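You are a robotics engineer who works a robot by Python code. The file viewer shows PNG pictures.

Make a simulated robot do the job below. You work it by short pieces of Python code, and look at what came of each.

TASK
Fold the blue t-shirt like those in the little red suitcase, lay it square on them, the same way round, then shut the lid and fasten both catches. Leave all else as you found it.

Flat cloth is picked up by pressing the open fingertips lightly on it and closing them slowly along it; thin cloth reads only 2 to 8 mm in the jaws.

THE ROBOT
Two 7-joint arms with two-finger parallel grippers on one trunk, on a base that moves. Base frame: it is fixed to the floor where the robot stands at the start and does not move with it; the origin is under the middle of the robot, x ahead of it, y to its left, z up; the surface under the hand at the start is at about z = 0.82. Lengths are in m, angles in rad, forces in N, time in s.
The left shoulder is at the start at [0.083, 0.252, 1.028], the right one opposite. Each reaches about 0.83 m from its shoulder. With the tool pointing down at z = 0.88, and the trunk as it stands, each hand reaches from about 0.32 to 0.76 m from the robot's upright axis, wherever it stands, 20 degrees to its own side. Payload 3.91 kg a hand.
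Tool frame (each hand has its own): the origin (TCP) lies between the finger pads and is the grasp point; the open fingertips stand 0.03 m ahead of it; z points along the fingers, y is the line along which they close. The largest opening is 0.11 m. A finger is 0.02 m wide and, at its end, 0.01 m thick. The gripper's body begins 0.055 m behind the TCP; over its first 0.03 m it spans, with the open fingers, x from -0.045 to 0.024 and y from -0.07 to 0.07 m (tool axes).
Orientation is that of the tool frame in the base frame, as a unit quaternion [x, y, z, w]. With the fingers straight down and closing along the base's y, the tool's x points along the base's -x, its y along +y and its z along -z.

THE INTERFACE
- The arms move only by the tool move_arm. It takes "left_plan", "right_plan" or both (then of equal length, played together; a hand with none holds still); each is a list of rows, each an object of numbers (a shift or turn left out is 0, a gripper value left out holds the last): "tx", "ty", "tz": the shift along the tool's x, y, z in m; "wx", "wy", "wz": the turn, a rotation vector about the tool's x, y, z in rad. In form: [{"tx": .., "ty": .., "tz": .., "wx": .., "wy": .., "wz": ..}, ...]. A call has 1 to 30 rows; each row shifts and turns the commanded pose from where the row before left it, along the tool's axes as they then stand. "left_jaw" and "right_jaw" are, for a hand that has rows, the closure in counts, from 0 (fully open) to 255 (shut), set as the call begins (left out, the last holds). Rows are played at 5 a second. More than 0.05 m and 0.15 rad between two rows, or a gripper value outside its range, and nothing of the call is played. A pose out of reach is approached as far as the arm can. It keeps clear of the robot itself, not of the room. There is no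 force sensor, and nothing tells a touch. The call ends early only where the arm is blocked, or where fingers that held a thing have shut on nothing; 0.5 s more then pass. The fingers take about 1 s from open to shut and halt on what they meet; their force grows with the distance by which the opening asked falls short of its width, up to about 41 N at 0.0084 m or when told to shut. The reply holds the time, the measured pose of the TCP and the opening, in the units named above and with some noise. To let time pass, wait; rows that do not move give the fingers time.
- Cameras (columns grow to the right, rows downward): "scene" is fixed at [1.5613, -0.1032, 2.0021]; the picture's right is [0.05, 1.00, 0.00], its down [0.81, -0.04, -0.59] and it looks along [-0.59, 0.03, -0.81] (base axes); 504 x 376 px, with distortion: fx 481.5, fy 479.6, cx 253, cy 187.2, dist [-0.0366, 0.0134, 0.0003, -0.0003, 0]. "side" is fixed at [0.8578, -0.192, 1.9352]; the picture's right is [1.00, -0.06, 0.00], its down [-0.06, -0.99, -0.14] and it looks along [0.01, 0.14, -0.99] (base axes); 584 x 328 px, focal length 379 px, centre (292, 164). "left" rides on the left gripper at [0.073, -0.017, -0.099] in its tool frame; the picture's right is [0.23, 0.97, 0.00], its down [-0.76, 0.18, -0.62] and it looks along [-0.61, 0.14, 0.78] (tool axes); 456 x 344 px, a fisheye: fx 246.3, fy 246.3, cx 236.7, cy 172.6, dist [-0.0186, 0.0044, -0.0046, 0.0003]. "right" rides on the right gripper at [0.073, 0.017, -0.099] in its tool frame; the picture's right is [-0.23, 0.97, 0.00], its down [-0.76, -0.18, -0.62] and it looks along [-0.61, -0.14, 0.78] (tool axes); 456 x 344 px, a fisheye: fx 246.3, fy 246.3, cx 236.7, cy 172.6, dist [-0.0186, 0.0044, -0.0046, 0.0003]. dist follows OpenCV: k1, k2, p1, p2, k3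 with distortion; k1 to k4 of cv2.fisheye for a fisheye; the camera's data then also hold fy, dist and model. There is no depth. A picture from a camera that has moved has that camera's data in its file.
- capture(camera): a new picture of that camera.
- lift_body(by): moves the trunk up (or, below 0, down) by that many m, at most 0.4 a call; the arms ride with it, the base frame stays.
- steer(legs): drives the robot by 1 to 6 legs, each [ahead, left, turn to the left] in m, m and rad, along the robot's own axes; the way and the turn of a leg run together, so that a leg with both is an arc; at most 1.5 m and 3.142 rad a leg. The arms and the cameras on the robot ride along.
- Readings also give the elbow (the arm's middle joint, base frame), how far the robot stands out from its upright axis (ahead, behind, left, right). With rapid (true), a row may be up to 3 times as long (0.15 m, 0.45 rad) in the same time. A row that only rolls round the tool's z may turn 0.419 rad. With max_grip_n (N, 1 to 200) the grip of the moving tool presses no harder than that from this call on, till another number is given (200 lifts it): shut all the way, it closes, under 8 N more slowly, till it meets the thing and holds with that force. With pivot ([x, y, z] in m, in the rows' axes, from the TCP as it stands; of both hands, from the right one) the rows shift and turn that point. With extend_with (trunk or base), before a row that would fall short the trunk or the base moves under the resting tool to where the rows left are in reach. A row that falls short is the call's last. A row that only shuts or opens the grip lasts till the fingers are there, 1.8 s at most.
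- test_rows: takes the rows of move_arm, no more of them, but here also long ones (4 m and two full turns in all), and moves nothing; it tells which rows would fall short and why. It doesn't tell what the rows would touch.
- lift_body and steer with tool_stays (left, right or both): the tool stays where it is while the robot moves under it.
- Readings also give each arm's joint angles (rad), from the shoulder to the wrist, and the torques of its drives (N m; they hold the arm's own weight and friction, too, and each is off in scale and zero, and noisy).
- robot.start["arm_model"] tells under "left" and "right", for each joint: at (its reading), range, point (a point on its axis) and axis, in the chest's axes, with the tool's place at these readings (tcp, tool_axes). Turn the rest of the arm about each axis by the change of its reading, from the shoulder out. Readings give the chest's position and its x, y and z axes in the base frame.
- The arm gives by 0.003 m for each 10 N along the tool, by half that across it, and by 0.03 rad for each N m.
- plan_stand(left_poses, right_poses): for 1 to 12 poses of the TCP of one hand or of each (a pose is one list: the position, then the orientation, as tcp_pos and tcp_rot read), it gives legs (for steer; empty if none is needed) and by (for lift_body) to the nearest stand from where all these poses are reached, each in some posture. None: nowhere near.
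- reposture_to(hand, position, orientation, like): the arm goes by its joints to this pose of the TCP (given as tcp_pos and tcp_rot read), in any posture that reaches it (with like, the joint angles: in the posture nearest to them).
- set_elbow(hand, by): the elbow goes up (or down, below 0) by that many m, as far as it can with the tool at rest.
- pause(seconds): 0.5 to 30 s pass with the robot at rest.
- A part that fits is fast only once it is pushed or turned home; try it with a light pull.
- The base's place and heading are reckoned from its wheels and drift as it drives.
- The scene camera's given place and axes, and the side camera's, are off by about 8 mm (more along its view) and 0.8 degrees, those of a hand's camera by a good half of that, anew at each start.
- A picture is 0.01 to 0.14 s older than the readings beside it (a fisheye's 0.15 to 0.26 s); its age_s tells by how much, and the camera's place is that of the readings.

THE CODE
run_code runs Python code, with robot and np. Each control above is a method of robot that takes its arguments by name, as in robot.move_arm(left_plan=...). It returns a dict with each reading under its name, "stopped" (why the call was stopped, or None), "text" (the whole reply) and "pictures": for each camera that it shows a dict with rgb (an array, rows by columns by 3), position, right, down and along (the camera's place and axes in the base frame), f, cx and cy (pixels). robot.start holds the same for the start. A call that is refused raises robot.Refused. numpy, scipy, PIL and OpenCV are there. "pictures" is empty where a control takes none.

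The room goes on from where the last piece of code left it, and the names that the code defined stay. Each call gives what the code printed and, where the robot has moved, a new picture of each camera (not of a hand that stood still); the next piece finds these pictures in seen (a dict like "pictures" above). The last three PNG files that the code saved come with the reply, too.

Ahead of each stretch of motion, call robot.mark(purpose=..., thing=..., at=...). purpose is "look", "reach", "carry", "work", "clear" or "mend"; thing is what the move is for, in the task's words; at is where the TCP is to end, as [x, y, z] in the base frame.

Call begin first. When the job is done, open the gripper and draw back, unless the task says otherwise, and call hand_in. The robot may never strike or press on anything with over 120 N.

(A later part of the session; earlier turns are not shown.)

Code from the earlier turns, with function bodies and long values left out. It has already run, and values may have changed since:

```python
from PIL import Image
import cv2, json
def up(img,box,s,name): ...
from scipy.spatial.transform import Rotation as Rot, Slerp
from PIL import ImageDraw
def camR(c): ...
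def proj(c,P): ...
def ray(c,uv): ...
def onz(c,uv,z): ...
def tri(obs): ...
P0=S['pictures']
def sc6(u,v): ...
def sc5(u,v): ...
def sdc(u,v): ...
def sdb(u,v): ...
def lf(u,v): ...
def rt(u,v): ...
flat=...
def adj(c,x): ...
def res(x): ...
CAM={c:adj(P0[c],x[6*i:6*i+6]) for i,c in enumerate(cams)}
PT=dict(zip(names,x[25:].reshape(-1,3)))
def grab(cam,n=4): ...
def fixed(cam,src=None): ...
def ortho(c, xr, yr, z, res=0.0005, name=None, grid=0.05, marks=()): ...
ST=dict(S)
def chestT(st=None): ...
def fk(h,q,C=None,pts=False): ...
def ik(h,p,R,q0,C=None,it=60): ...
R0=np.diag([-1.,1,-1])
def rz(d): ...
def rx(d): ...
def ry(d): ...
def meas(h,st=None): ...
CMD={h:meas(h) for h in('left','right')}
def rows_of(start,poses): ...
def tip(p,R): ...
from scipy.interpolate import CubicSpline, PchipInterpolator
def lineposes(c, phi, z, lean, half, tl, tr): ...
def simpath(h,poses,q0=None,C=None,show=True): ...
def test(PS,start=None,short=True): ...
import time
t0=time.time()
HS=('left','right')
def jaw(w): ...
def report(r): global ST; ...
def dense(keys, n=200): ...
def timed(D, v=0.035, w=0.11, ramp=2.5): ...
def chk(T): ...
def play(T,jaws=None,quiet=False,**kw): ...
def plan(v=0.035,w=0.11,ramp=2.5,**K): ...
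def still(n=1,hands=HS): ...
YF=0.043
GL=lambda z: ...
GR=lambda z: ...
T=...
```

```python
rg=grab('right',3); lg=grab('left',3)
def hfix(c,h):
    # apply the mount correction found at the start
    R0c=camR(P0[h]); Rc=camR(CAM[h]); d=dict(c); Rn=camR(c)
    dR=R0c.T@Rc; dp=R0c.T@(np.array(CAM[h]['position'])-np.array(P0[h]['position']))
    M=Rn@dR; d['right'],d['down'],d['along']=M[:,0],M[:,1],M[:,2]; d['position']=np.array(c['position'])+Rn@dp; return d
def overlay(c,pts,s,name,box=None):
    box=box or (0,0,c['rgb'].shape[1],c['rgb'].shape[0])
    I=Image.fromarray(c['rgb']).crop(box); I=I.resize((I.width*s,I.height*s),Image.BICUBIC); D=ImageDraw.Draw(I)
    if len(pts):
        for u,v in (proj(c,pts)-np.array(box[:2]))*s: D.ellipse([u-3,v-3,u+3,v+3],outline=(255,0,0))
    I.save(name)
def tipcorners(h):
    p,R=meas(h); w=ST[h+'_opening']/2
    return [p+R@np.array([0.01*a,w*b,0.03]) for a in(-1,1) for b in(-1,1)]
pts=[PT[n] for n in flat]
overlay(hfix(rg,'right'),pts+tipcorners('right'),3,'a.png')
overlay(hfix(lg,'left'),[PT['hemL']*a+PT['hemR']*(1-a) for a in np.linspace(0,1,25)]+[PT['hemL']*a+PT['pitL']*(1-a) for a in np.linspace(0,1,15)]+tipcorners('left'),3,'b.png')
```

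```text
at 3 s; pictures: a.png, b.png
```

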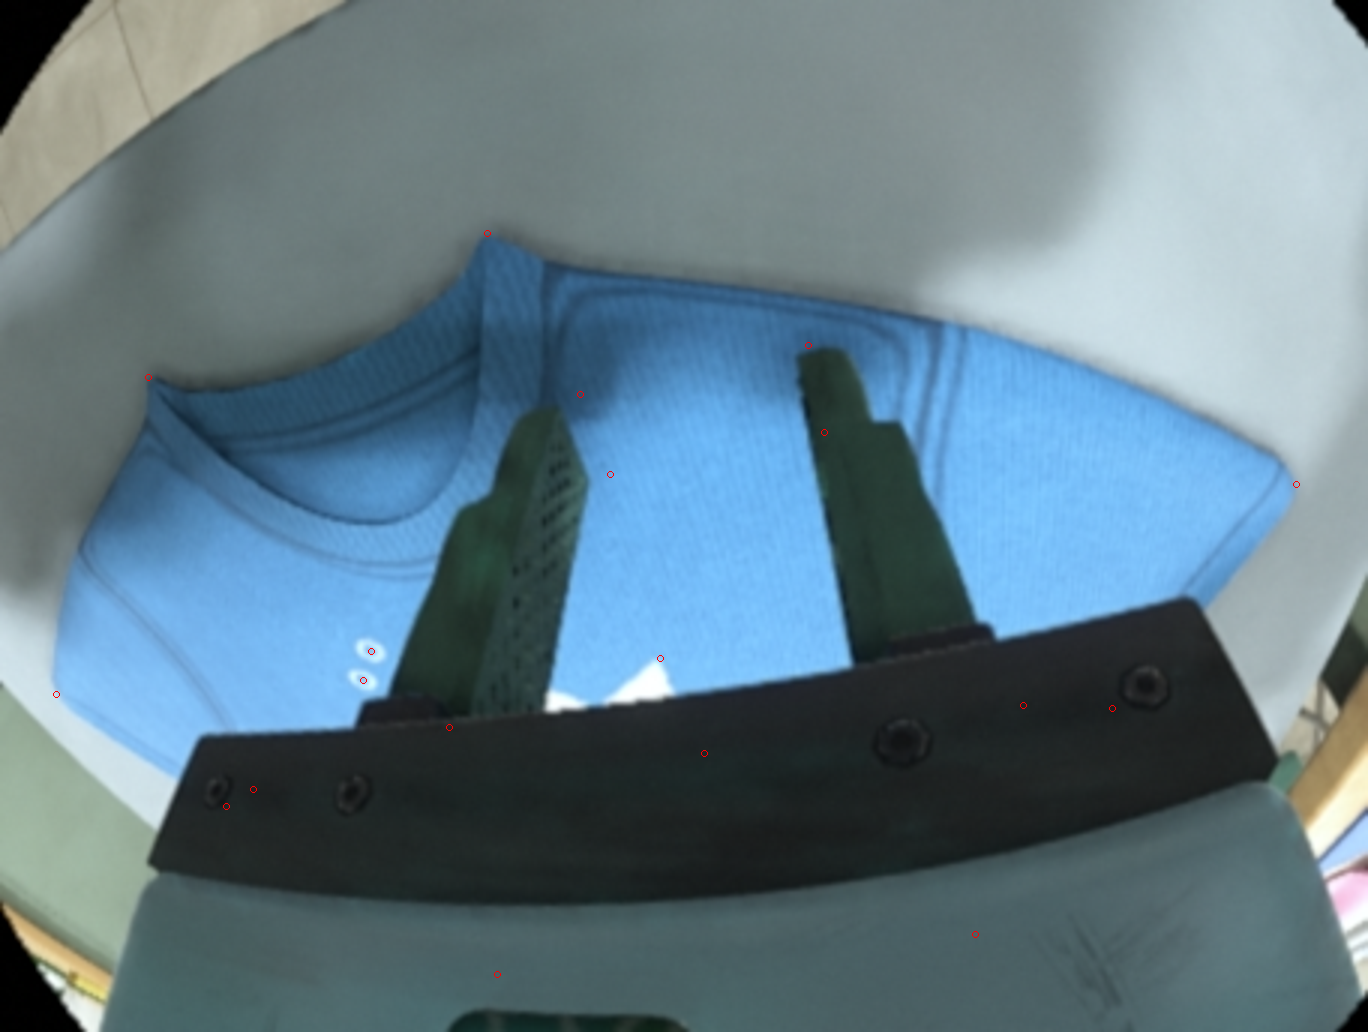

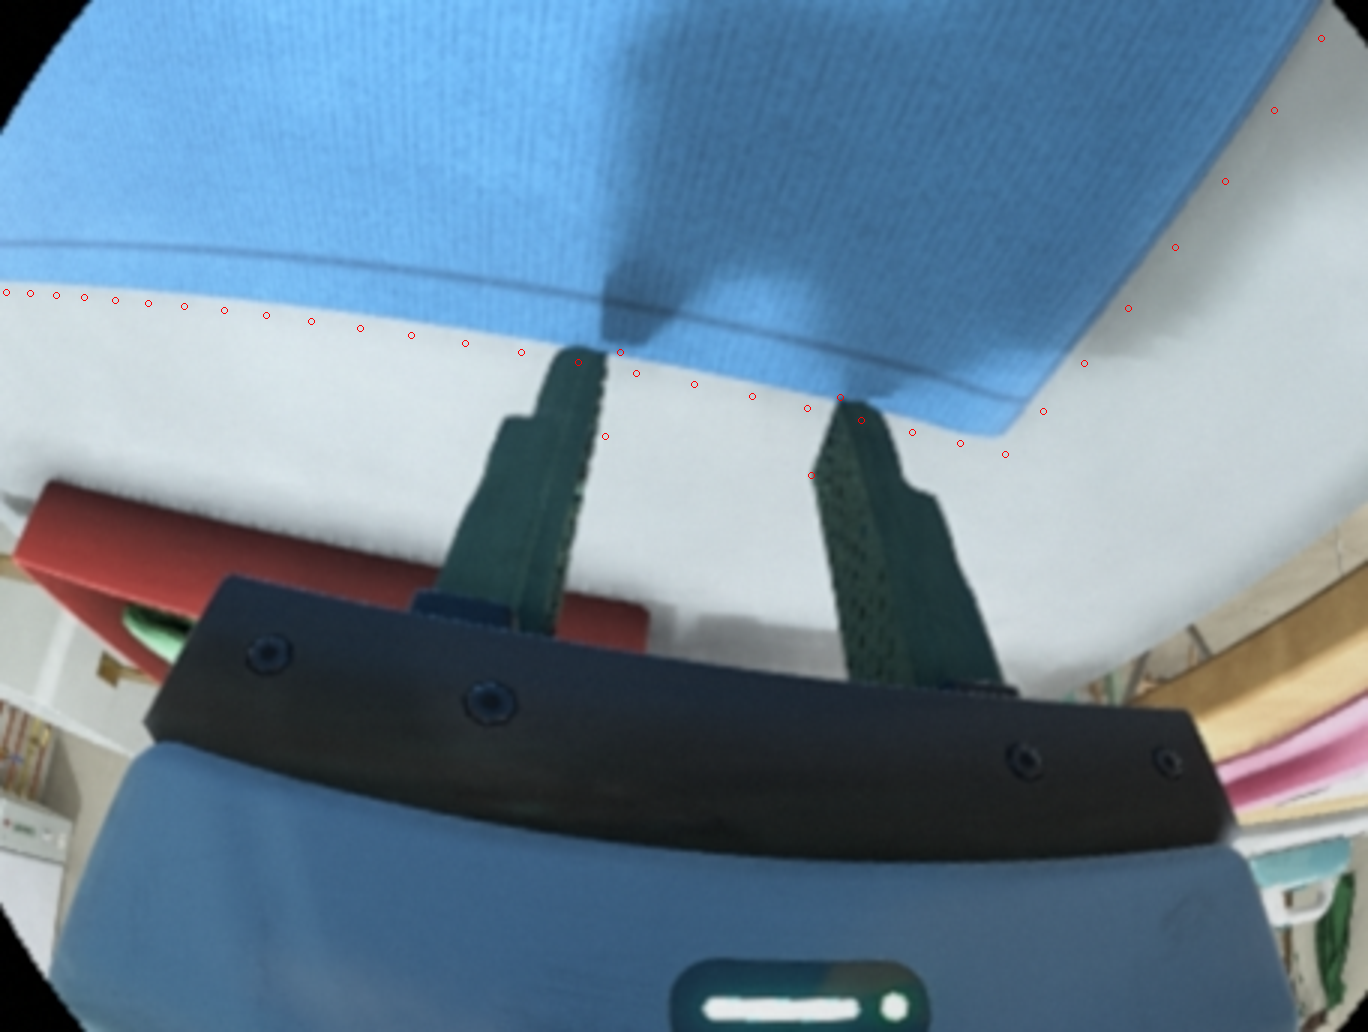

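```python
def fz(h,tq0,st=None):
    st=st or ST
    p,R,Pp,Ax=fk(h,st[h+'_joint angles'],chestT(st),True); J=np.cross(Ax,p+0.03*R[:,2]-Pp)
    d=np.array(st[h+'_joint torques'])-np.array(tq0)
    return -np.linalg.lstsq(J,d,rcond=0.05)[0]   # force on the tips
TQ={h:ST[h+'_joint torques'] for h in HS}
r=play(plan(v=0.008,ramp=1.5,left=[GL(0.8215)],right=[GR(0.818)]))
for h in HS: print(h,fz(h,TQ[h]))
```

```text
left tip [0.7515 0.0435 0.8216] err [0.0005 0.0005 0.0001] [-0.002 -0.003  0.002] open 0.0452 tq [16.42, 1.55, 4.91, -1.78, -0.09, -0.38, -0.04]
right tip [0.3562 0.0433 0.8203] err [0.0002 0.0002 0.0023] [ 0.004  0.    -0.002] open 0.0454 tq [12.63, -1.88, 6.14, -0.55, 0.11, 0.1, -0.08]
t 4.4 chest [0.0656, -0.0001, 1.0395]
left [-1.0875  0.4524  1.1807]
right [ 0.3949 -1.7958  5.799 ]
at 4 s; pictures: scene, right, left, side
```

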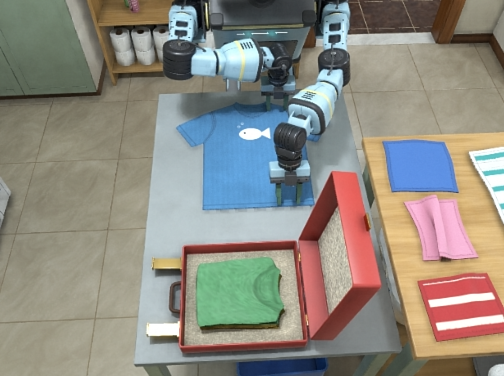

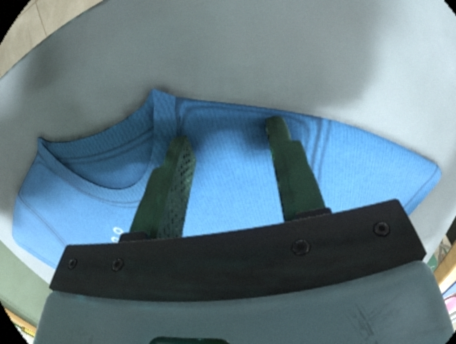

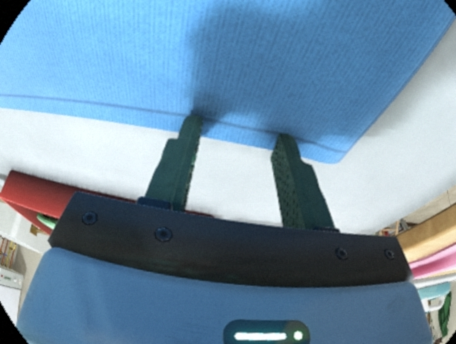

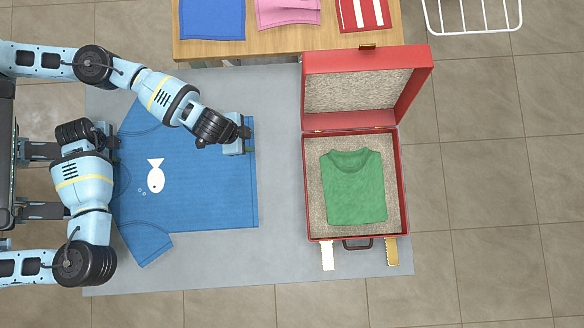

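```python
r=play({'left':[GL(0.8187)]})
for h in HS: print(h,fz(h,TQ[h]))
```

```text
left tip [0.7511 0.0436 0.8208] err [0.0001 0.0006 0.0021] [-0.002 -0.003  0.002] open 0.0452 tq [14.24, 1.32, 4.16, -1.14, 0.0, -0.14, -0.01]
right tip [0.3562 0.0433 0.8203] err [0.0001 0.0002 0.0023] [ 0.002 -0.002 -0.002] open 0.0454 tq [12.27, -1.56, 6.15, -0.38, -0.02, 0.25, -0.06]
t 4.9 chest [0.0655, 0.0, 1.0395]
left [-0.3255  0.5339  4.3118]
right [ 0.3513 -1.7171  6.2565]
at 5 s; pictures: scene, side
```

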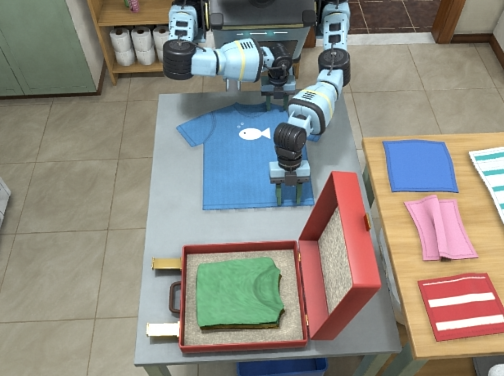

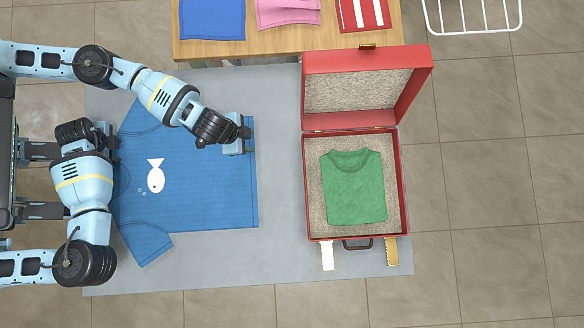

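```python
r=play(still(5),{'left':255,'right':255},max_grip_n=7.5)
for h in HS: print(h,fz(h,TQ[h]))
rg=grab('right',2); lg=grab('left',2)
Image.fromarray(np.hstack([cv2.resize(g['rgb'][40:260,80:380],None,fx=3,fy=3,interpolation=cv2.INTER_CUBIC) for g in(rg,lg)])).save('a.png')
```

```text
left tip [0.7507 0.0435 0.8206] err [-0.0003  0.0005  0.0019] [ 0.    -0.001  0.   ] open 0.0038 tq [14.9, 0.77, 4.33, -1.21, 0.0, -0.11, -0.12]
right tip [0.3559 0.0436 0.8205] err [-0.0003  0.0007  0.0025] [-0.004 -0.006 -0.002] open 0.0038 tq [12.3, -1.58, 6.2, -0.01, 0.07, 0.19, -0.09]
t 9.0 chest [0.0655, -0.0001, 1.0394]
left [0.0085 0.9878 3.2548]
right [ 1.0985 -1.0509  5.6513]
at 9 s; pictures: scene, right, left, side, a.png
```

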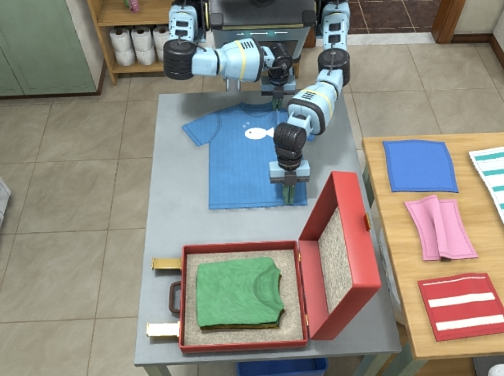

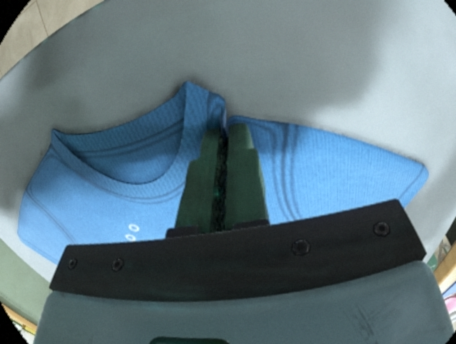

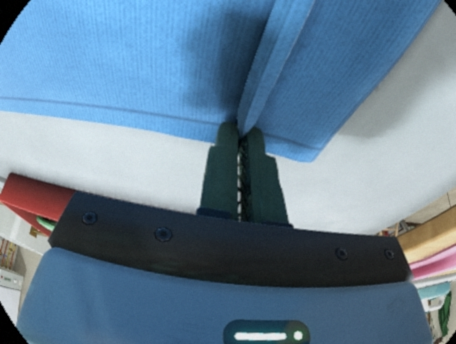

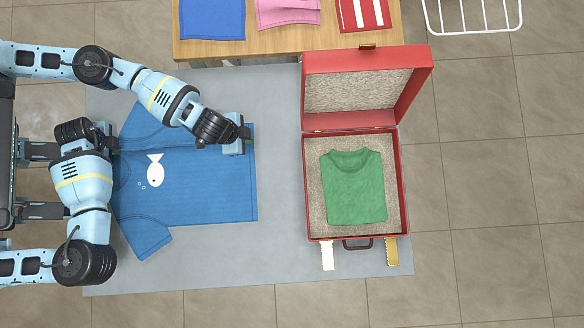

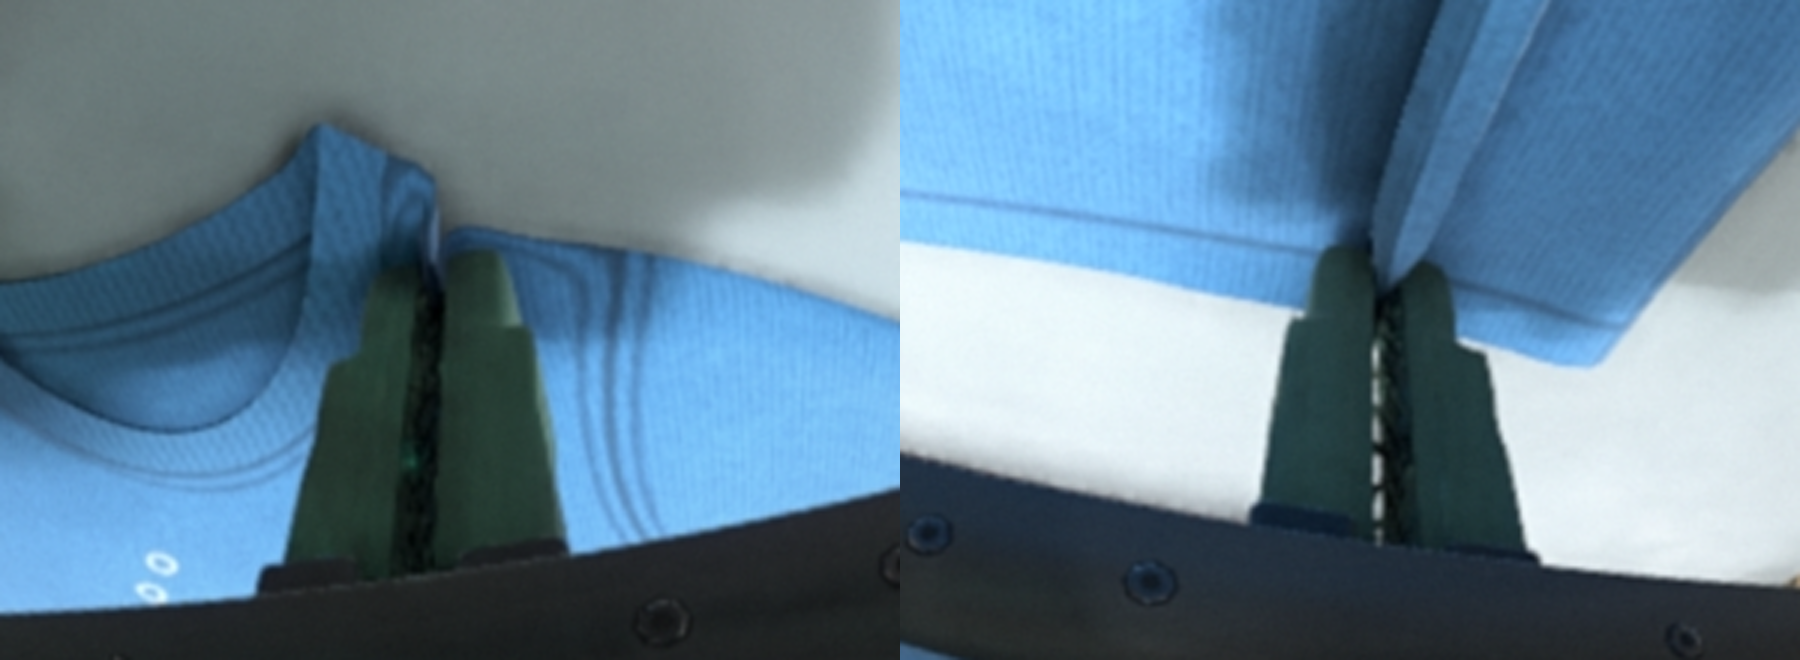

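```python
def lp(cx,cy,phi,z,lean,half,tl,tr,pv=0.02):
    u=rz(phi)@np.array([1.,0,0]); c=np.array([cx,cy,z]); B=rz(phi)@rx(-lean)
    RL=B@ry(-tl)@R0; RR=B@ry(-tr)@R0
    return (c+half*u-pv*RL[:,2],RL),(c-half*u-pv*RR[:,2],RR)     # z: height of the pinched spot, 0.01 above the tips
def linepath(keys,f=lp,n=200,**kw):
    K=np.array(keys,float); s=np.linspace(0,len(K)-1,n); V=PchipInterpolator(np.arange(len(K)),K)(s)
    PS=[f(*v) for v in V]
    return timed({'left':[p[0] for p in PS],'right':[p[1] for p in PS]},**kw)
for h in HS: print(CMD[h][0]+0.02*CMD[h][1][:,2])
k0=(0.5518,0.043,0,0.828,0,0.1958,20,0)
for yc,tl in((-0.10,0),(-0.10,-10),(-0.10,-20),(-0.08,-10),(-0.06,-10)):
  for xh in(0.385,0.40):
    up_keys=[k0,(0.55,0.03,6,0.90,0,0.197,20,0),(0.54,-0.02,45,1.01,2,0.197,14,0),(0.48,yc+0.02,82,1.13,6,0.197,tl*.5,0),(xh,yc,90,1.175,8,0.197,tl,0)]
    dn=[(xh+0.1,yc,90,1.07,6,0.197,tl*.6,0),(xh+0.2,yc,90,0.97,3,0.197,0,0),(0.70,yc,90,0.845,0,0.197,8,0)]
    print(yc,tl,xh,test([lp(*k) for k in up_keys[1:]+dn]))
```

```text
[0.7476 0.043  0.8281]
[0.356 0.043 0.828]
-0.1 0 0.385 left hand would fall short: row 4, 5 (row 4: the arm would meet the robot's body; short by 0.065 m and 0.07 rad; another posture of the arm reaches the last pose | right hand would fall short: row 4 (row 4: joint 1, 6 at its end (1 is at the shoulder); short by 0.052 m and 0.087 rad; another posture of the arm reaches the last pose
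-0.1 0 0.4 left hand would fall short: row 4, 5 (row 4: the arm would meet the robot's body; short by 0.049 m and 0.07 rad; the last pose is in reach with the trunk moved by -0.05 m | right hand would fall short: row 4 (row 4: joint 1, 6 at its end (1 is at the shoulder); short by 0.042 m and 0.087 rad; another posture of the arm reaches the last pose
-0.1 -10 0.385 left hand would fall short: row 4, 5 (row 4: the arm would meet the robot's body; short by 0.029 m and 0.035 rad; another posture of the arm reaches the last pose | right hand would fall short: row 4 (row 4: joint 1, 6 at its end (1 is at the shoulder); short by 0.052 m and 0.087 rad; another posture of the arm reaches the last pose
-0.1 -10 0.4 left hand would fall short: row 4 (row 4: the arm would meet the robot's body; short by 0.011 m and 0.017 rad; the last pose is in reach with the trunk moved by -0.05 m | right hand would fall short: row 4 (row 4: joint 1, 6 at its end (1 is at the shoulder); short by 0.042 m and 0.087 rad; another posture of the arm reaches the last pose
-0.1 -20 0.385 left hand would fall short: row 4, 5 (row 4: the arm would meet the robot's body; short by 0.025 m and 0.035 rad; the last pose is in reach with the trunk moved by -0.05  | right hand would fall short: row 4 (row 4: joint 1, 6 at its end (1 is at the shoulder); short by 0.052 m and 0.087 rad; another posture of the arm reaches the last pose
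-0.1 -20 0.4 left hand would fall short: row 4 (row 4: the arm would meet the robot's body; short by 0.01 m and 0.017 rad; the last pose is in reach with the trunk moved by -0.05 m | right hand would fall short: row 4 (row 4: joint 1, 6 at its end (1 is at the shoulder); short by 0.042 m and 0.087 rad; another posture of the arm reaches the last pose
-0.08 -10 0.385 left hand would fall short: row 4, 5 (row 4: the arm would meet the robot's body; short by 0.026 m and 0.035 rad; another posture of the arm reaches the last pose | right hand would fall short: row 4 (row 4: joint 1, 6 at its end (1 is at the shoulder); short by 0.039 m and 0.07 rad; another posture of the arm reaches the last pose
-0.08 -10 0.4 left hand would fall short: row 4 (row 4: the arm would meet the robot's body; short by 0.011 m and 0.017 rad; another posture of the arm reaches the last pose | right hand would fall short: row 4 (row 4: joint 1, 6 at its end (1 is at the shoulder); short by 0.032 m and 0.07 rad; another posture of the arm reaches the last pose
-0.06 -10 0.385 left hand would fall short: row 4 (row 4: the arm would meet the robot's body; short by 0.019 m and 0.017 rad; another posture of the arm reaches the last pose | right hand would fall short: row 4 (row 4: joint 1, 6 at its end (1 is at the shoulder); short by 0.029 m and 0.052 rad; another posture of the arm reaches the last pose
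-0.06 -10 0.4 left hand would fall short: row 4 (row 4: the arm would meet the robot's body; short by 0.007 m and 0.017 rad; another posture of the arm reaches the last pose | right hand would fall short: row 4 (row 4: joint 1, 6 at its end (1 is at the shoulder); short by 0.022 m and 0.035 rad; another posture of the arm reaches the last pose
at 9 s; pictures: scene, side
```

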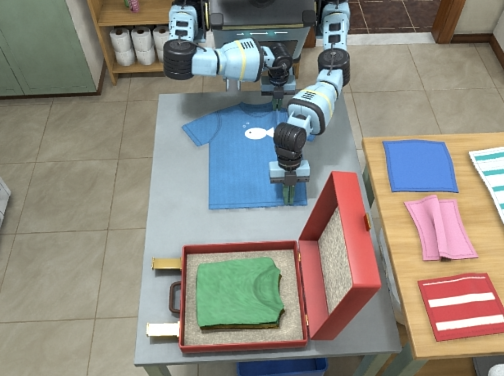

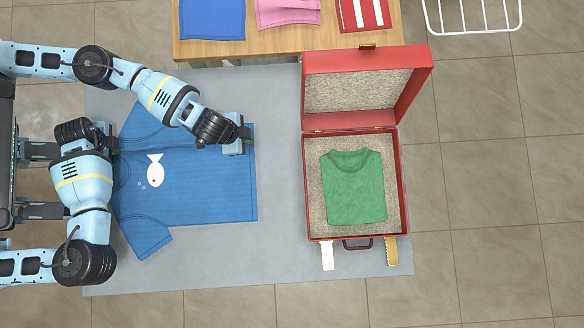

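```python
def lp2(cx,cy,phi,z,ll,lr,half,tl,tr,pv=0.02):
    u=rz(phi)@np.array([1.,0,0]); c=np.array([cx,cy,z])
    RL=rz(phi)@rx(-ll)@ry(-tl)@R0; RR=rz(phi)@rx(-lr)@ry(-tr)@R0
    return (c+half*u-pv*RL[:,2],RL),(c-half*u-pv*RR[:,2],RR)
import re
def brief(t): return ' '.join(re.findall(r'(left|right) hand would fall short: (row [\d, ]+)\(row \d+: ([^;]+); short by ([\d.]+)',t) and [':'.join(m) for m in re.findall(r'(left|right) hand would fall short: (row [\d, ]+)\(row \d+: ([^;]+); short by ([\d.]+)',t)] or ['ok'])
for yc in(-0.09,):
  xh=0.385
  for ll,lr,tl,tr in((0,15,-15,0),(0,20,-25,0),(4,15,-20,15),(4,20,-30,15),(10,25,-30,0),(10,12,-35,25),(-4,25,-20,15),(2,18,-10,10)):
    ks=[(0.55,0.03,6,0.90,0,0,0.197,20,0),(0.54,-0.02,45,1.01,2,4,0.197,12,0),(0.48,yc+0.02,82,1.13,ll,lr*.8,0.197,tl*.6,tr*.6),(xh,yc,90,1.175,ll,lr,0.197,tl,tr),
        (xh+0.1,yc,90,1.07,ll,lr*.7,0.197,tl*.6,tr*.6),(xh+0.2,yc,90,0.97,0,3,0.197,0,0),(0.69,yc,90,0.845,0,0,0.197,0,0)]
    print(yc,ll,lr,tl,tr,brief(test([lp2(*k) for k in ks],short=False)))
```

```text
-0.09 0 15 -15 0 left:row 4 :the arm would meet the robot's body:0.014 right:row 4 :joint 1, 6 at its end (1 is at the shoulder):0.026
-0.09 0 20 -25 0 left:row 4 :the arm would meet the robot's body:0.011 right:row 4 :joint 1, 6 at its end (1 is at the shoulder):0.009
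-0.09 4 15 -20 15 left:row 4 :the arm would meet the robot's body:0.015
-0.09 4 20 -30 15 left:row 4 :the arm would meet the robot's body:0.011
-0.09 10 25 -30 0 left:row 4 :the arm would meet the robot's body:0.014
-0.09 10 12 -35 25 ok
-0.09 -4 25 -20 15 left:row 4 :the arm would meet the robot's body:0.01
-0.09 2 18 -10 10 left:row 4 :the arm would meet the robot's body:0.015
at 9 s; pictures: scene, side
```

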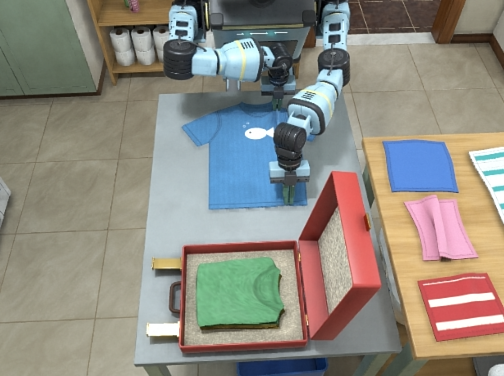

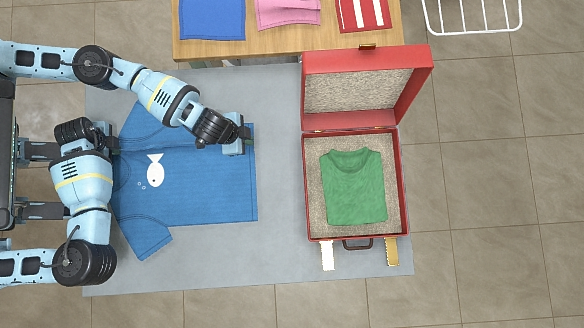

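```python
k0=(0.5518,0.043,0,0.828,0,0,0.1958,20,0)
k1=(0.55,0.025,8,0.925,0,0,0.197,20,0)
T=linepath([k0,(0.5518,0.040,1,0.865,0,0,0.1965,20,0),k1],f=lp2,v=0.022,ramp=2)
print(len(T['left']),chk(T))
robot.mark(purpose='work',thing='blue t-shirt',at=[0.70,0.11,0.865])
r=play(T,{'left':255,'right':255},max_grip_n=30)
```

```text
7 every row is in reach
left tip [0.7485 0.0523 0.9161] err [ 0.0001 -0.0006  0.0005] [-0.002  0.002  0.   ] open 0.0034 tq [16.52, 2.13, 4.09, -2.05, -0.29, -0.49, 0.07]
right tip [ 0.3549 -0.0026  0.9149] err [-0.     -0.0001 -0.0001] [-0.004 -0.    -0.002] open 0.0034 tq [13.42, -1.49, 7.42, -1.71, -0.03, 0.08, -0.09]
t 10.9 chest [0.0659, -0.0001, 1.04]
at 11 s; pictures: scene, right, left, side
```

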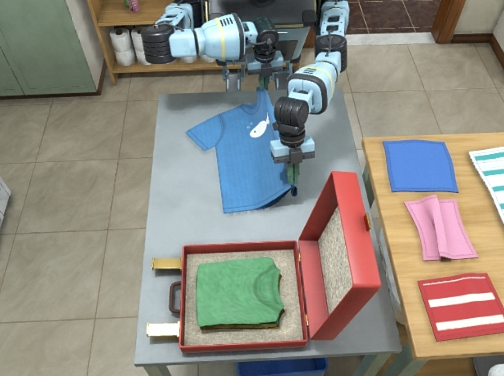

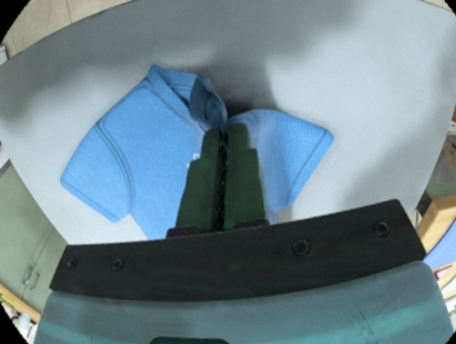

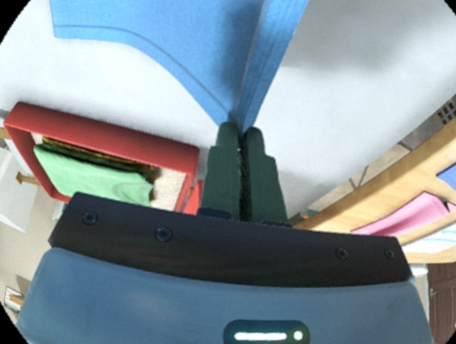

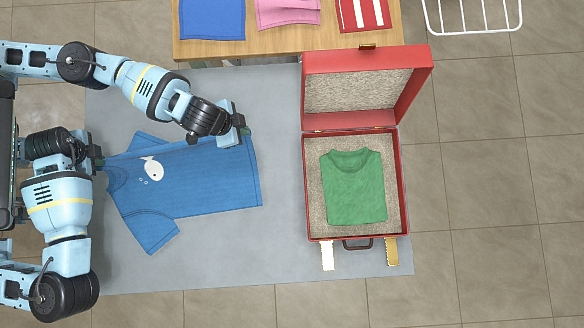

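```python
YC=-0.085
k4=(0.405,YC,90,1.185,3,17,0.197,-14,12)
T=linepath([k1,(0.54,-0.02,42,1.02,2,4,0.197,12,0),(0.485,YC+0.02,80,1.135,3,13,0.197,-5,7),k4],f=lp2,v=0.03,w=0.1,ramp=3.5)
c=chk(T); print(len(T['left']),c)
if 'every row' in c: r=play(T)
```

```text
22 left hand would fall short: row 21, 22 (row 21: the arm would meet the robot's body; short by 0.006 m and 0.0 rad; the last pose is in reach with the trunk moved by 0.05 m; with extend_with the robot looks for a place from which the rows are in reach)
at 12 s; pictures: scene, side
```

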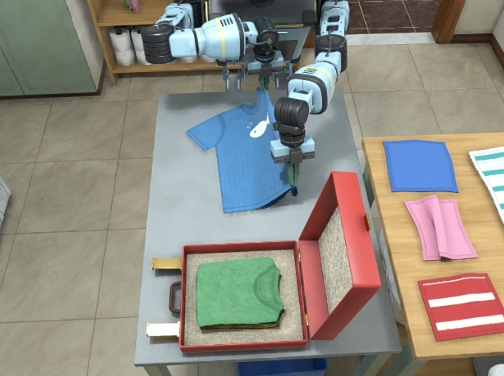

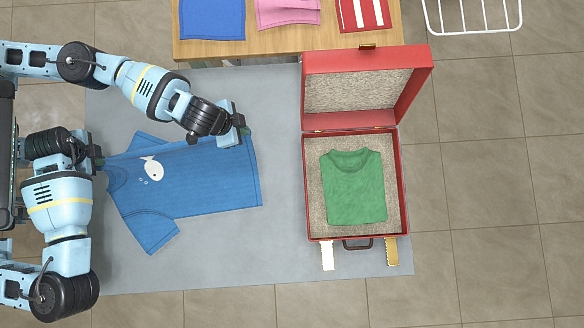

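```python
for k4 in((0.412,YC,90,1.183,1,17,0.197,-14,12),(0.418,YC,90,1.183,1,17,0.197,-14,12)):
    T=linepath([k1,(0.54,-0.02,42,1.02,1,4,0.197,12,0),(0.485,YC+0.02,80,1.135,1,13,0.197,-5,7),k4],f=lp2,v=0.03,w=0.1,ramp=3.5)
    c=chk(T); print(len(T['left']),c)
    if 'every row' in c: r=play(T); break
print(k4)
```

```text
21 every row is in reach
left tip [0.4115 0.1099 1.1731] err [-0.0007  0.0004 -0.0002] [-0.001 -0.001  0.002] open 0.0032 tq [10.16, -0.43, 6.99, -4.45, 0.08, -0.24, -0.01]
right tip [ 0.4148 -0.28    1.1739] err [ 0.     -0.      0.0003] [-0.     0.003 -0.001] open 0.0032 tq [9.11, -7.88, 4.71, -2.52, -0.2, 0.26, -0.11]
t 16.2 chest [0.066, -0.0, 1.0387]
(0.412, -0.085, 90, 1.183, 1, 17, 0.197, -14, 12)
at 16 s; pictures: scene, right, left, side
```

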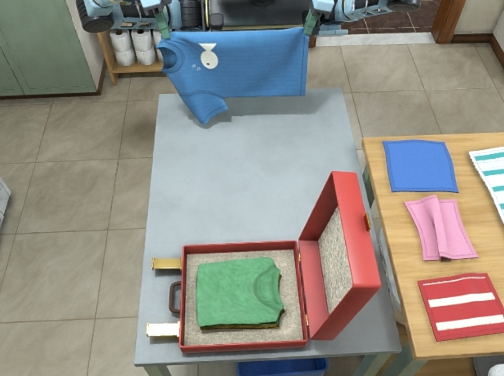

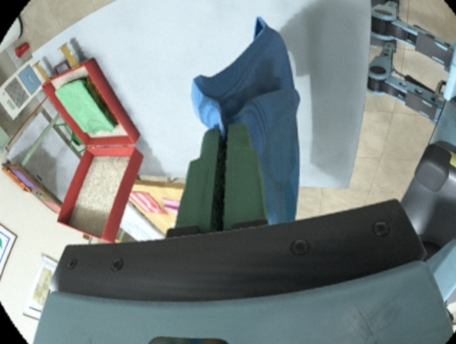

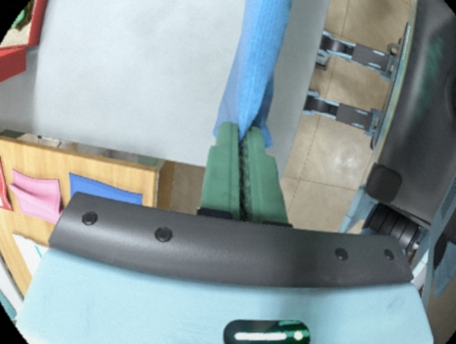

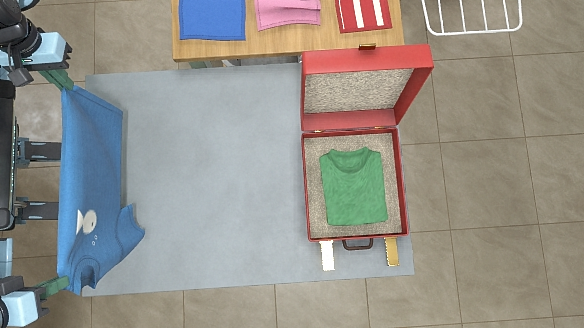

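```python
sc=grab('scene',3); sd=grab('side',3); rg=grab('right',2)
up(sc['rgb'],(140,0,340,150),6,'a.png'); up(sd['rgb'],(30,60,180,310),5,'b.png'); up(rg['rgb'],(140,0,360,240),5,'c.png')
print(tri([(sc,(204.5,124.5)),(sd,(144.5,232.5))]),tri([(sc,(227,109)),(sd,(133.5,202))]),tri([(sc,(306,96)),(sd,(123,110))]))
```

```text
(array([ 0.4452, -0.2062,  0.8486]), [array([0.2, 0. ]), array([0. , 0.2])]) (array([ 0.4421, -0.1261,  0.914 ]), [array([ 1.1, -0.3]), array([0.3, 1.4])]) (array([0.4254, 0.1243, 0.9432]), [array([ 0.3, -0.1]), array([0.2, 0.4])])
at 17 s; pictures: a.png, b.png, c.png
```

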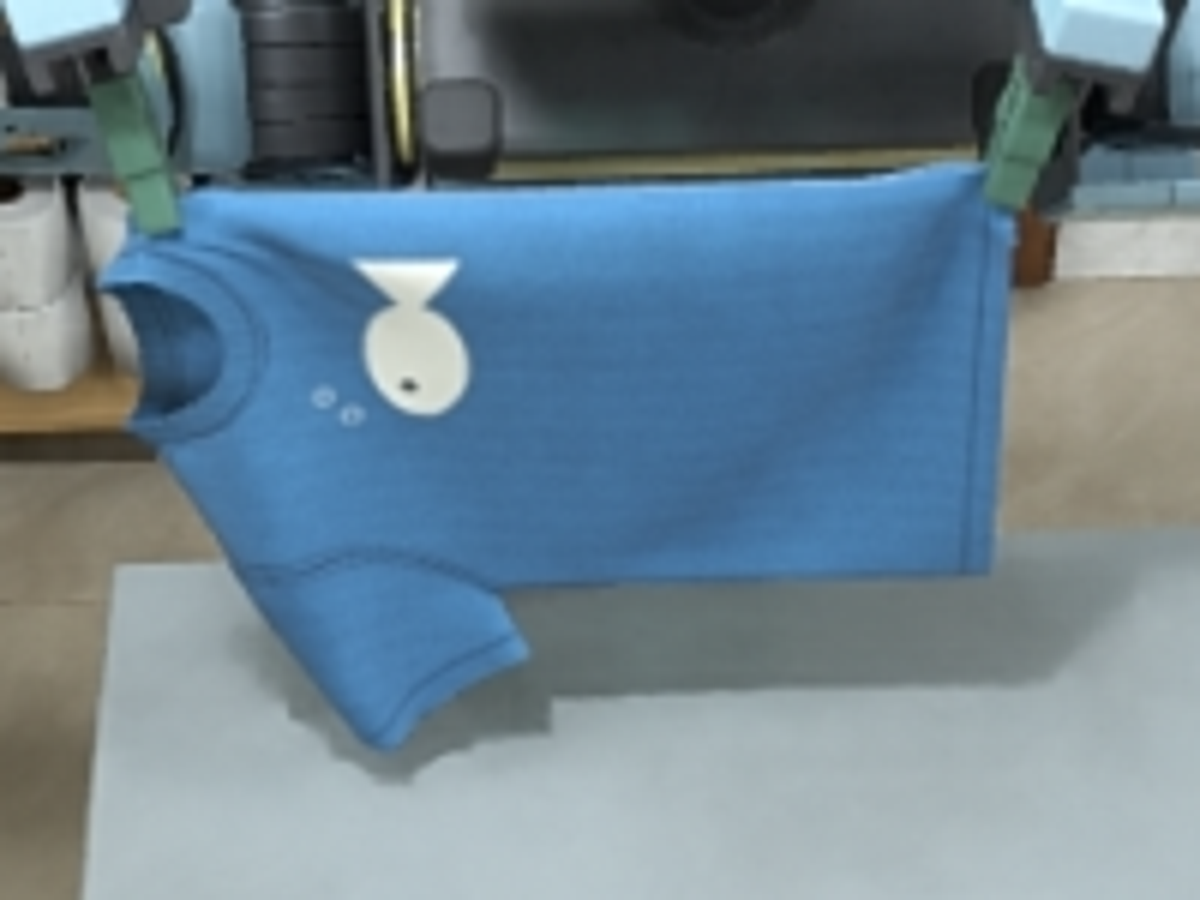

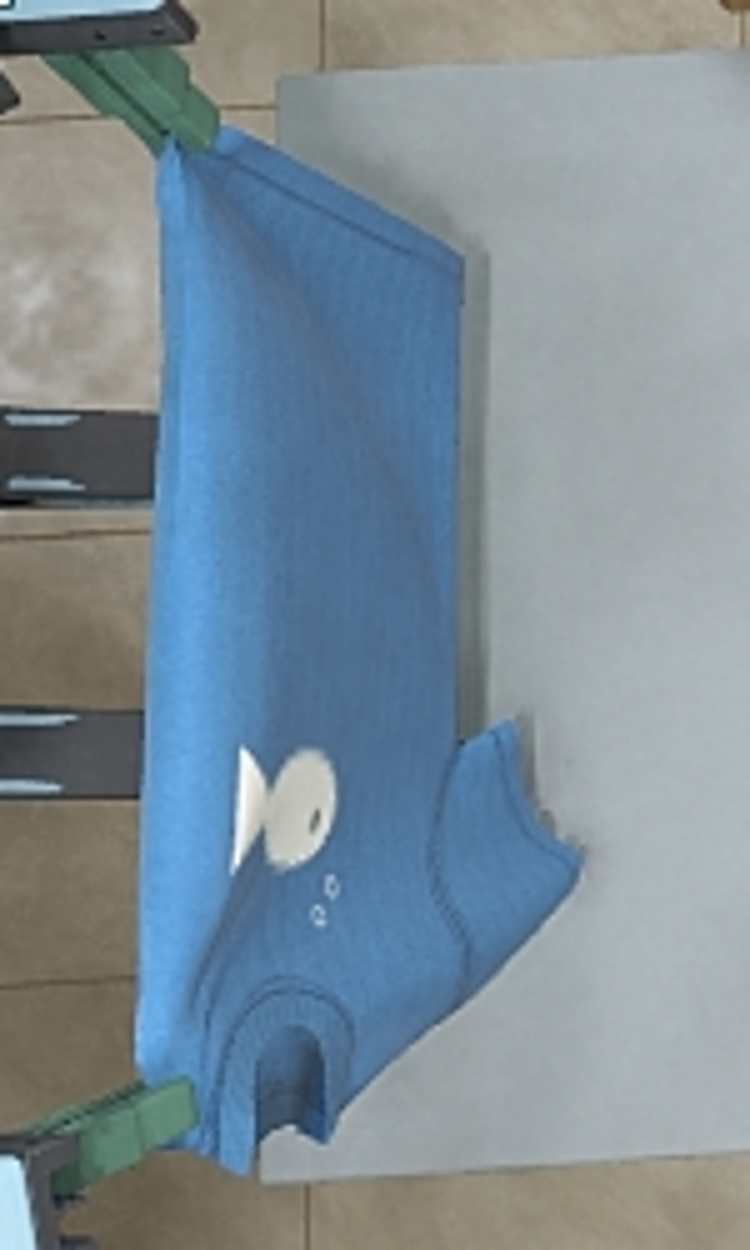

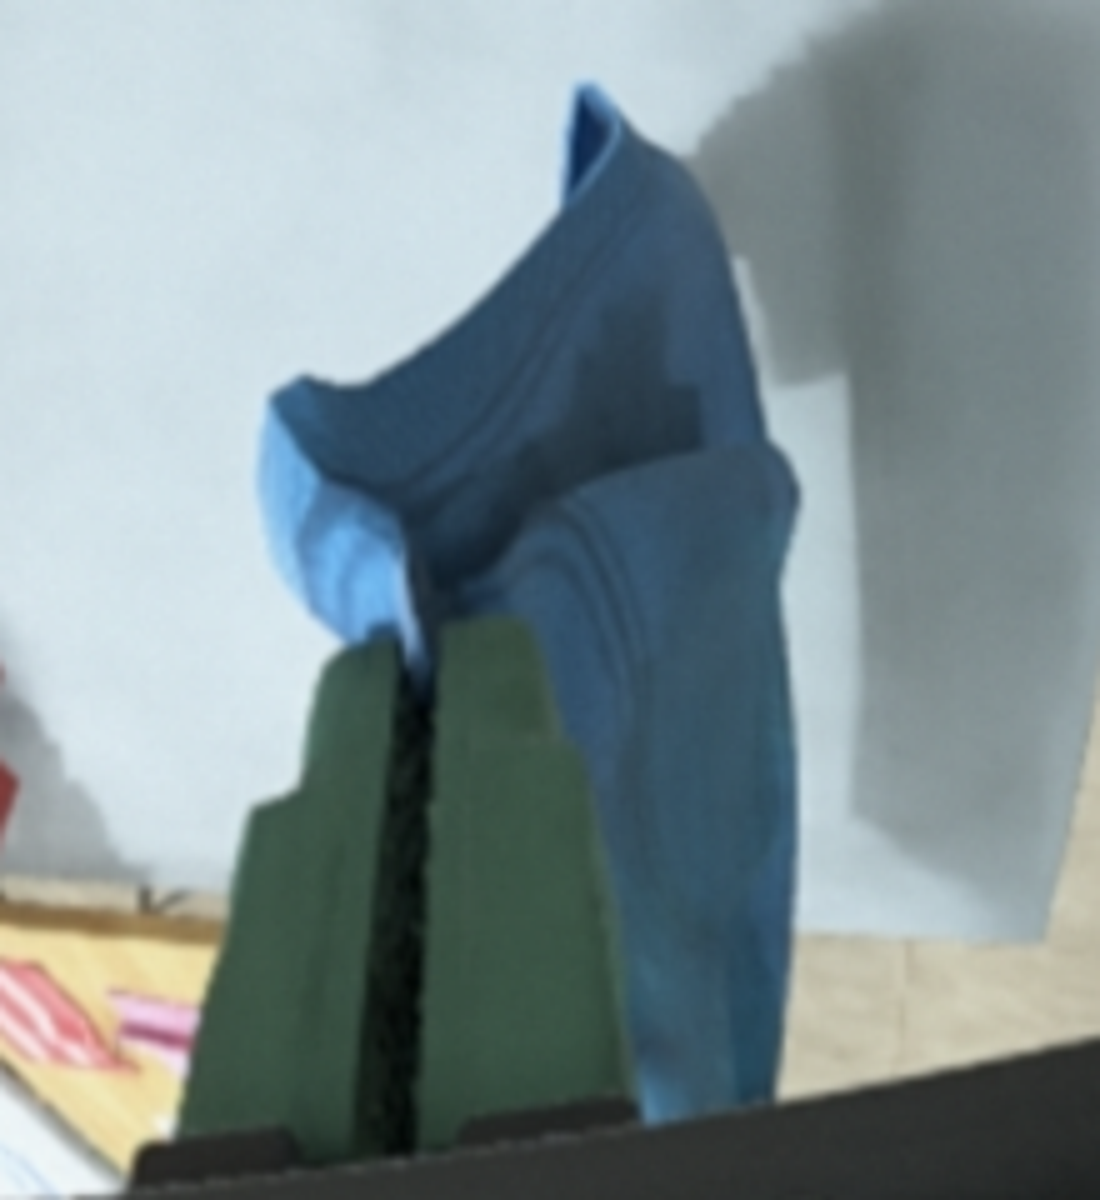

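```python
for xe,le in((0.73,5),(0.75,0),(0.75,10),(0.77,0),(0.77,8),(0.77,15),(0.79,10),(0.79,20)):
    ks=[(0.55,YC,90,1.06,3,8,0.197,-4,4),(xe,YC,90,0.84,le,le,0.197,8,0)]
    t=test([lp2(*k) for k in ks],short=False)
    print(xe,le,[l.split('; with ext')[0].split('(row')[-1][25:] for l in t.split('\n')])
for xe in(0.75,0.77):
    P=lp2(xe,YC,90,0.84,0,0,0.197,8,0)
    print(robot.plan_stand(left_poses=[list(map(float,np.r_[P[0][0],Rot.from_matrix(P[0][1]).as_quat()]))],right_poses=[list(map(float,np.r_[P[1][0],Rot.from_matrix(P[1][1]).as_quat()]))])['text'])
```

```text
0.73 5 [' short by 0.013 m and 0.017 rad; the last pose is in reach with the trunk moved by -0.1 m']
0.75 0 [' short by 0.068 m and 0.052 rad; no clear posture reaches the last pose from here; it does with the base 0.1 m ahead and 0.0 to the left; it does with the tool turned by [0.0, -0.524, -0.07] rad about the base axes', ' short by 0.035 m and 0.017 rad; no clear posture reaches the last pose from here; it does with the base 0.1 m ahead and 0.0 to the left; it does with the tool turned by [0.0, -0.524, 0.0] rad about the base axes']
0.75 10 [' short by 0.018 m and 0.017 rad; the last pose is in reach with the trunk moved by -0.1 m']
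0.77 0 [' short by 0.094 m and 0.07 rad; no clear posture reaches the last pose from here; it does with the base 0.2 m ahead and 0.0 to the left', ' short by 0.061 m and 0.017 rad; no clear posture reaches the last pose from here; it does with the base 0.1 m ahead and 0.0 to the left; it does with the tool turned by [0.0, -0.524, 0.0] rad about the base axes']
0.77 8 [' short by 0.059 m and 0.052 rad; no clear posture reaches the last pose from here; it does with the base 0.1 m ahead and 0.0 to the left; it does with the tool turned by [0.017, -0.524, -0.07] rad about the base axes', ' short by 0.024 m and 0.0 rad; no clear posture reaches the last pose from here; it does with the base 0.1 m ahead and 0.0 to the left; it does with the tool turned by [0.0, -0.524, 0.0] rad about the base axes']
0.77 15 [' short by 0.021 m and 0.017 rad; the last pose is in reach with the trunk moved by -0.15 m']
0.79 10 [' short by 0.078 m and 0.052 rad; no clear posture reaches the last pose from here; it does with the base 0.1 m ahead and 0.0 to the left', ' short by 0.043 m and 0.017 rad; no clear posture reaches the last pose from here; it does with the base 0.1 m ahead and 0.0 to the left; it does with the tool turned by [0.0, -0.524, 0.0] rad about the base axes']
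0.79 20 [' short by 0.027 m and 0.035 rad; the last pose is in reach with the trunk moved by -0.2 m']
legs: [[0.525, -0.6, 0.0], [0.0, 0.0, 0.524]]
by: 0.0
legs: [[0.525, -0.6, 0.0], [0.0, 0.0, 0.524]]
by: 0.0
at 17 s; pictures: scene, side
```

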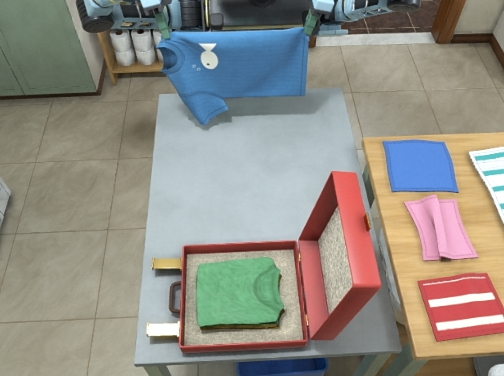

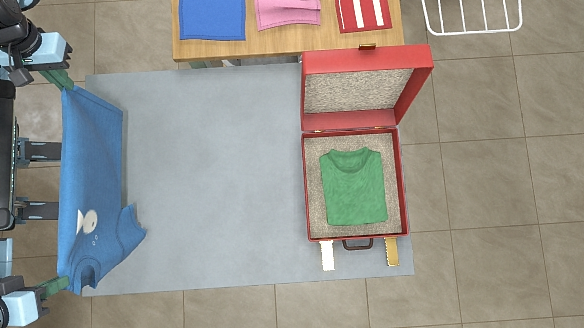

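```python
for xh in(0.37,0.35,0.33):
  for ll,lr,tl,tr in((1,17,-14,12),(10,15,-10,10),(12,15,-35,28),(20,20,-40,35)):
    t=test([lp2(xh,YC,90,1.175,ll,lr,0.197,tl,tr)],short=False)
    print(xh,ll,lr,tl,tr,[l[:5]+l.split('; with ext')[0].split('short by')[-1] for l in t.split('\n')])
```

```text
0.37 1 17 -14 12 ['left  0.043 m and 0.0 rad; the last pose is in reach with the trunk moved by 0.1 m']
0.37 10 15 -10 10 ['left  0.046 m and 0.175 rad; the last pose is in reach with the trunk moved by 0.15 m']
0.37 12 15 -35 28 ['left  0.047 m and 0.419 rad; the last pose is in reach with the trunk moved by 0.05 m']
0.37 20 20 -40 35 ['left  0.049 m and 0.559 rad; the last pose is in reach with the trunk moved by 0.05 m']
0.35 1 17 -14 12 ['left  0.062 m and 0.0 rad; the last pose is in reach with the trunk moved by 0.1 m']
0.35 10 15 -10 10 ['left  0.066 m and 0.175 rad; the last pose is in reach with the trunk moved by 0.15 m']
0.35 12 15 -35 28 ['left  0.066 m and 0.419 rad; the last pose is in reach with the trunk moved by 0.1 m']
0.35 20 20 -40 35 ['left  0.069 m and 0.559 rad; the last pose is in reach with the trunk moved by 0.1 m']
0.33 1 17 -14 12 ['left  0.082 m and 0.0 rad; the last pose is in reach with the trunk moved by 0.15 m']
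0.33 10 15 -10 10 ['left  0.085 m and 0.175 rad; the last pose is in reach with the trunk moved by 0.15 m']
0.33 12 15 -35 28 ['left  0.086 m and 0.419 rad; the last pose is in reach with the trunk moved by 0.1 m']
0.33 20 20 -40 35 ['left  0.088 m and 0.559 rad; the last pose is in reach with the trunk moved by 0.1 m']
at 17 s; pictures: scene, side
```

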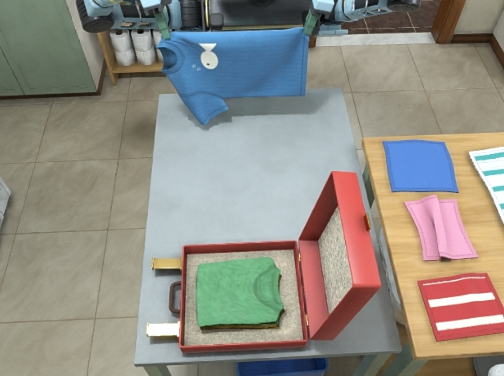

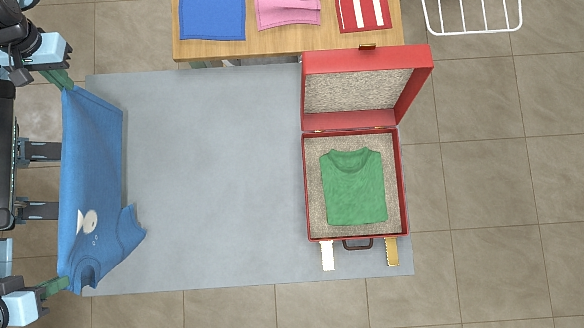

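```python
r=robot.lift_body(by=0.14,tool_stays='both'); report(r); print(r['text'])
k5=(0.345,YC,90,1.175,1,15,0.197,-12,10)
for k in(k5,(0.40,YC,90,1.145,1,12,0.197,-8,8),(0.47,YC,90,1.10,1,8,0.197,-4,4),(0.55,YC,90,1.025,2,4,0.197,0,0),(0.60,YC,90,0.97,2,4,0.197,0,0),(0.64,YC,90,0.925,2,4,0.197,0,0)):
    print(k,brief(test([lp2(*k)],short=False)))
```

```text
left tip [0.4124 0.1096 1.1719] err [ 0.0002  0.0001 -0.0014] [-0.001 -0.001  0.001] open 0.0032 tq [10.98, -1.11, 8.7, -4.68, 0.1, -0.26, -0.03]
right tip [ 0.4156 -0.2799  1.1733] err [ 0.0008 -0.     -0.0003] [0.001 0.004 0.002] open 0.0032 tq [9.98, -6.45, 6.32, -2.52, -0.11, 0.23, -0.15]
t 20.0 chest [0.0376, -0.0001, 1.1756]
time_s: 20.0
left_tcp_pos: [0.4119, 0.1169, 1.201]
left_tcp_rot: [-0.701, 0.702, -0.093, -0.08]
left_opening: 0.0032
left_joint angles: [2.522, 0.684, -1.552, 1.89, -0.998, 1.532, -0.305]
left_joint torques: [10.98, -1.11, 8.7, -4.68, 0.1, -0.26, -0.03]
left_elbow: [0.293, 0.439, 1.3099]
right_tcp_pos: [0.4071, -0.2862, 1.2014]
right_tcp_rot: [0.707, -0.684, 0.029, -0.176]
right_opening: 0.0032
right_joint angles: [2.363, 1.175, -1.288, 2.094, 1.908, -1.691, -0.59]
right_joint torques: [9.98, -6.45, 6.32, -2.52, -0.11, 0.23, -0.15]
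right_elbow: [0.1971, -0.548, 1.2331]
trunk travel left (down, up): [-0.428, 0.086]
robot x, y, heading: [0.0005, 0.0007, 0.002]
stands out: [0.47, 0.28, 0.5, 0.62]
chest position: [0.0376, -0.0001, 1.1756]
chest axes: [[0.9159, 0.0, -0.4013], [0.0, 1.0, 0.0], [0.4013, 0.0, 0.9159]]
(0.345, -0.085, 90, 1.175, 1, 15, 0.197, -12, 10) ok
(0.4, -0.085, 90, 1.145, 1, 12, 0.197, -8, 8) ok
(0.47, -0.085, 90, 1.1, 1, 8, 0.197, -4, 4) ok
(0.55, -0.085, 90, 1.025, 2, 4, 0.197, 0, 0) ok
(0.6, -0.085, 90, 0.97, 2, 4, 0.197, 0, 0) ok
(0.64, -0.085, 90, 0.925, 2, 4, 0.197, 0, 0) ok
at 20 s; pictures: scene, side
```

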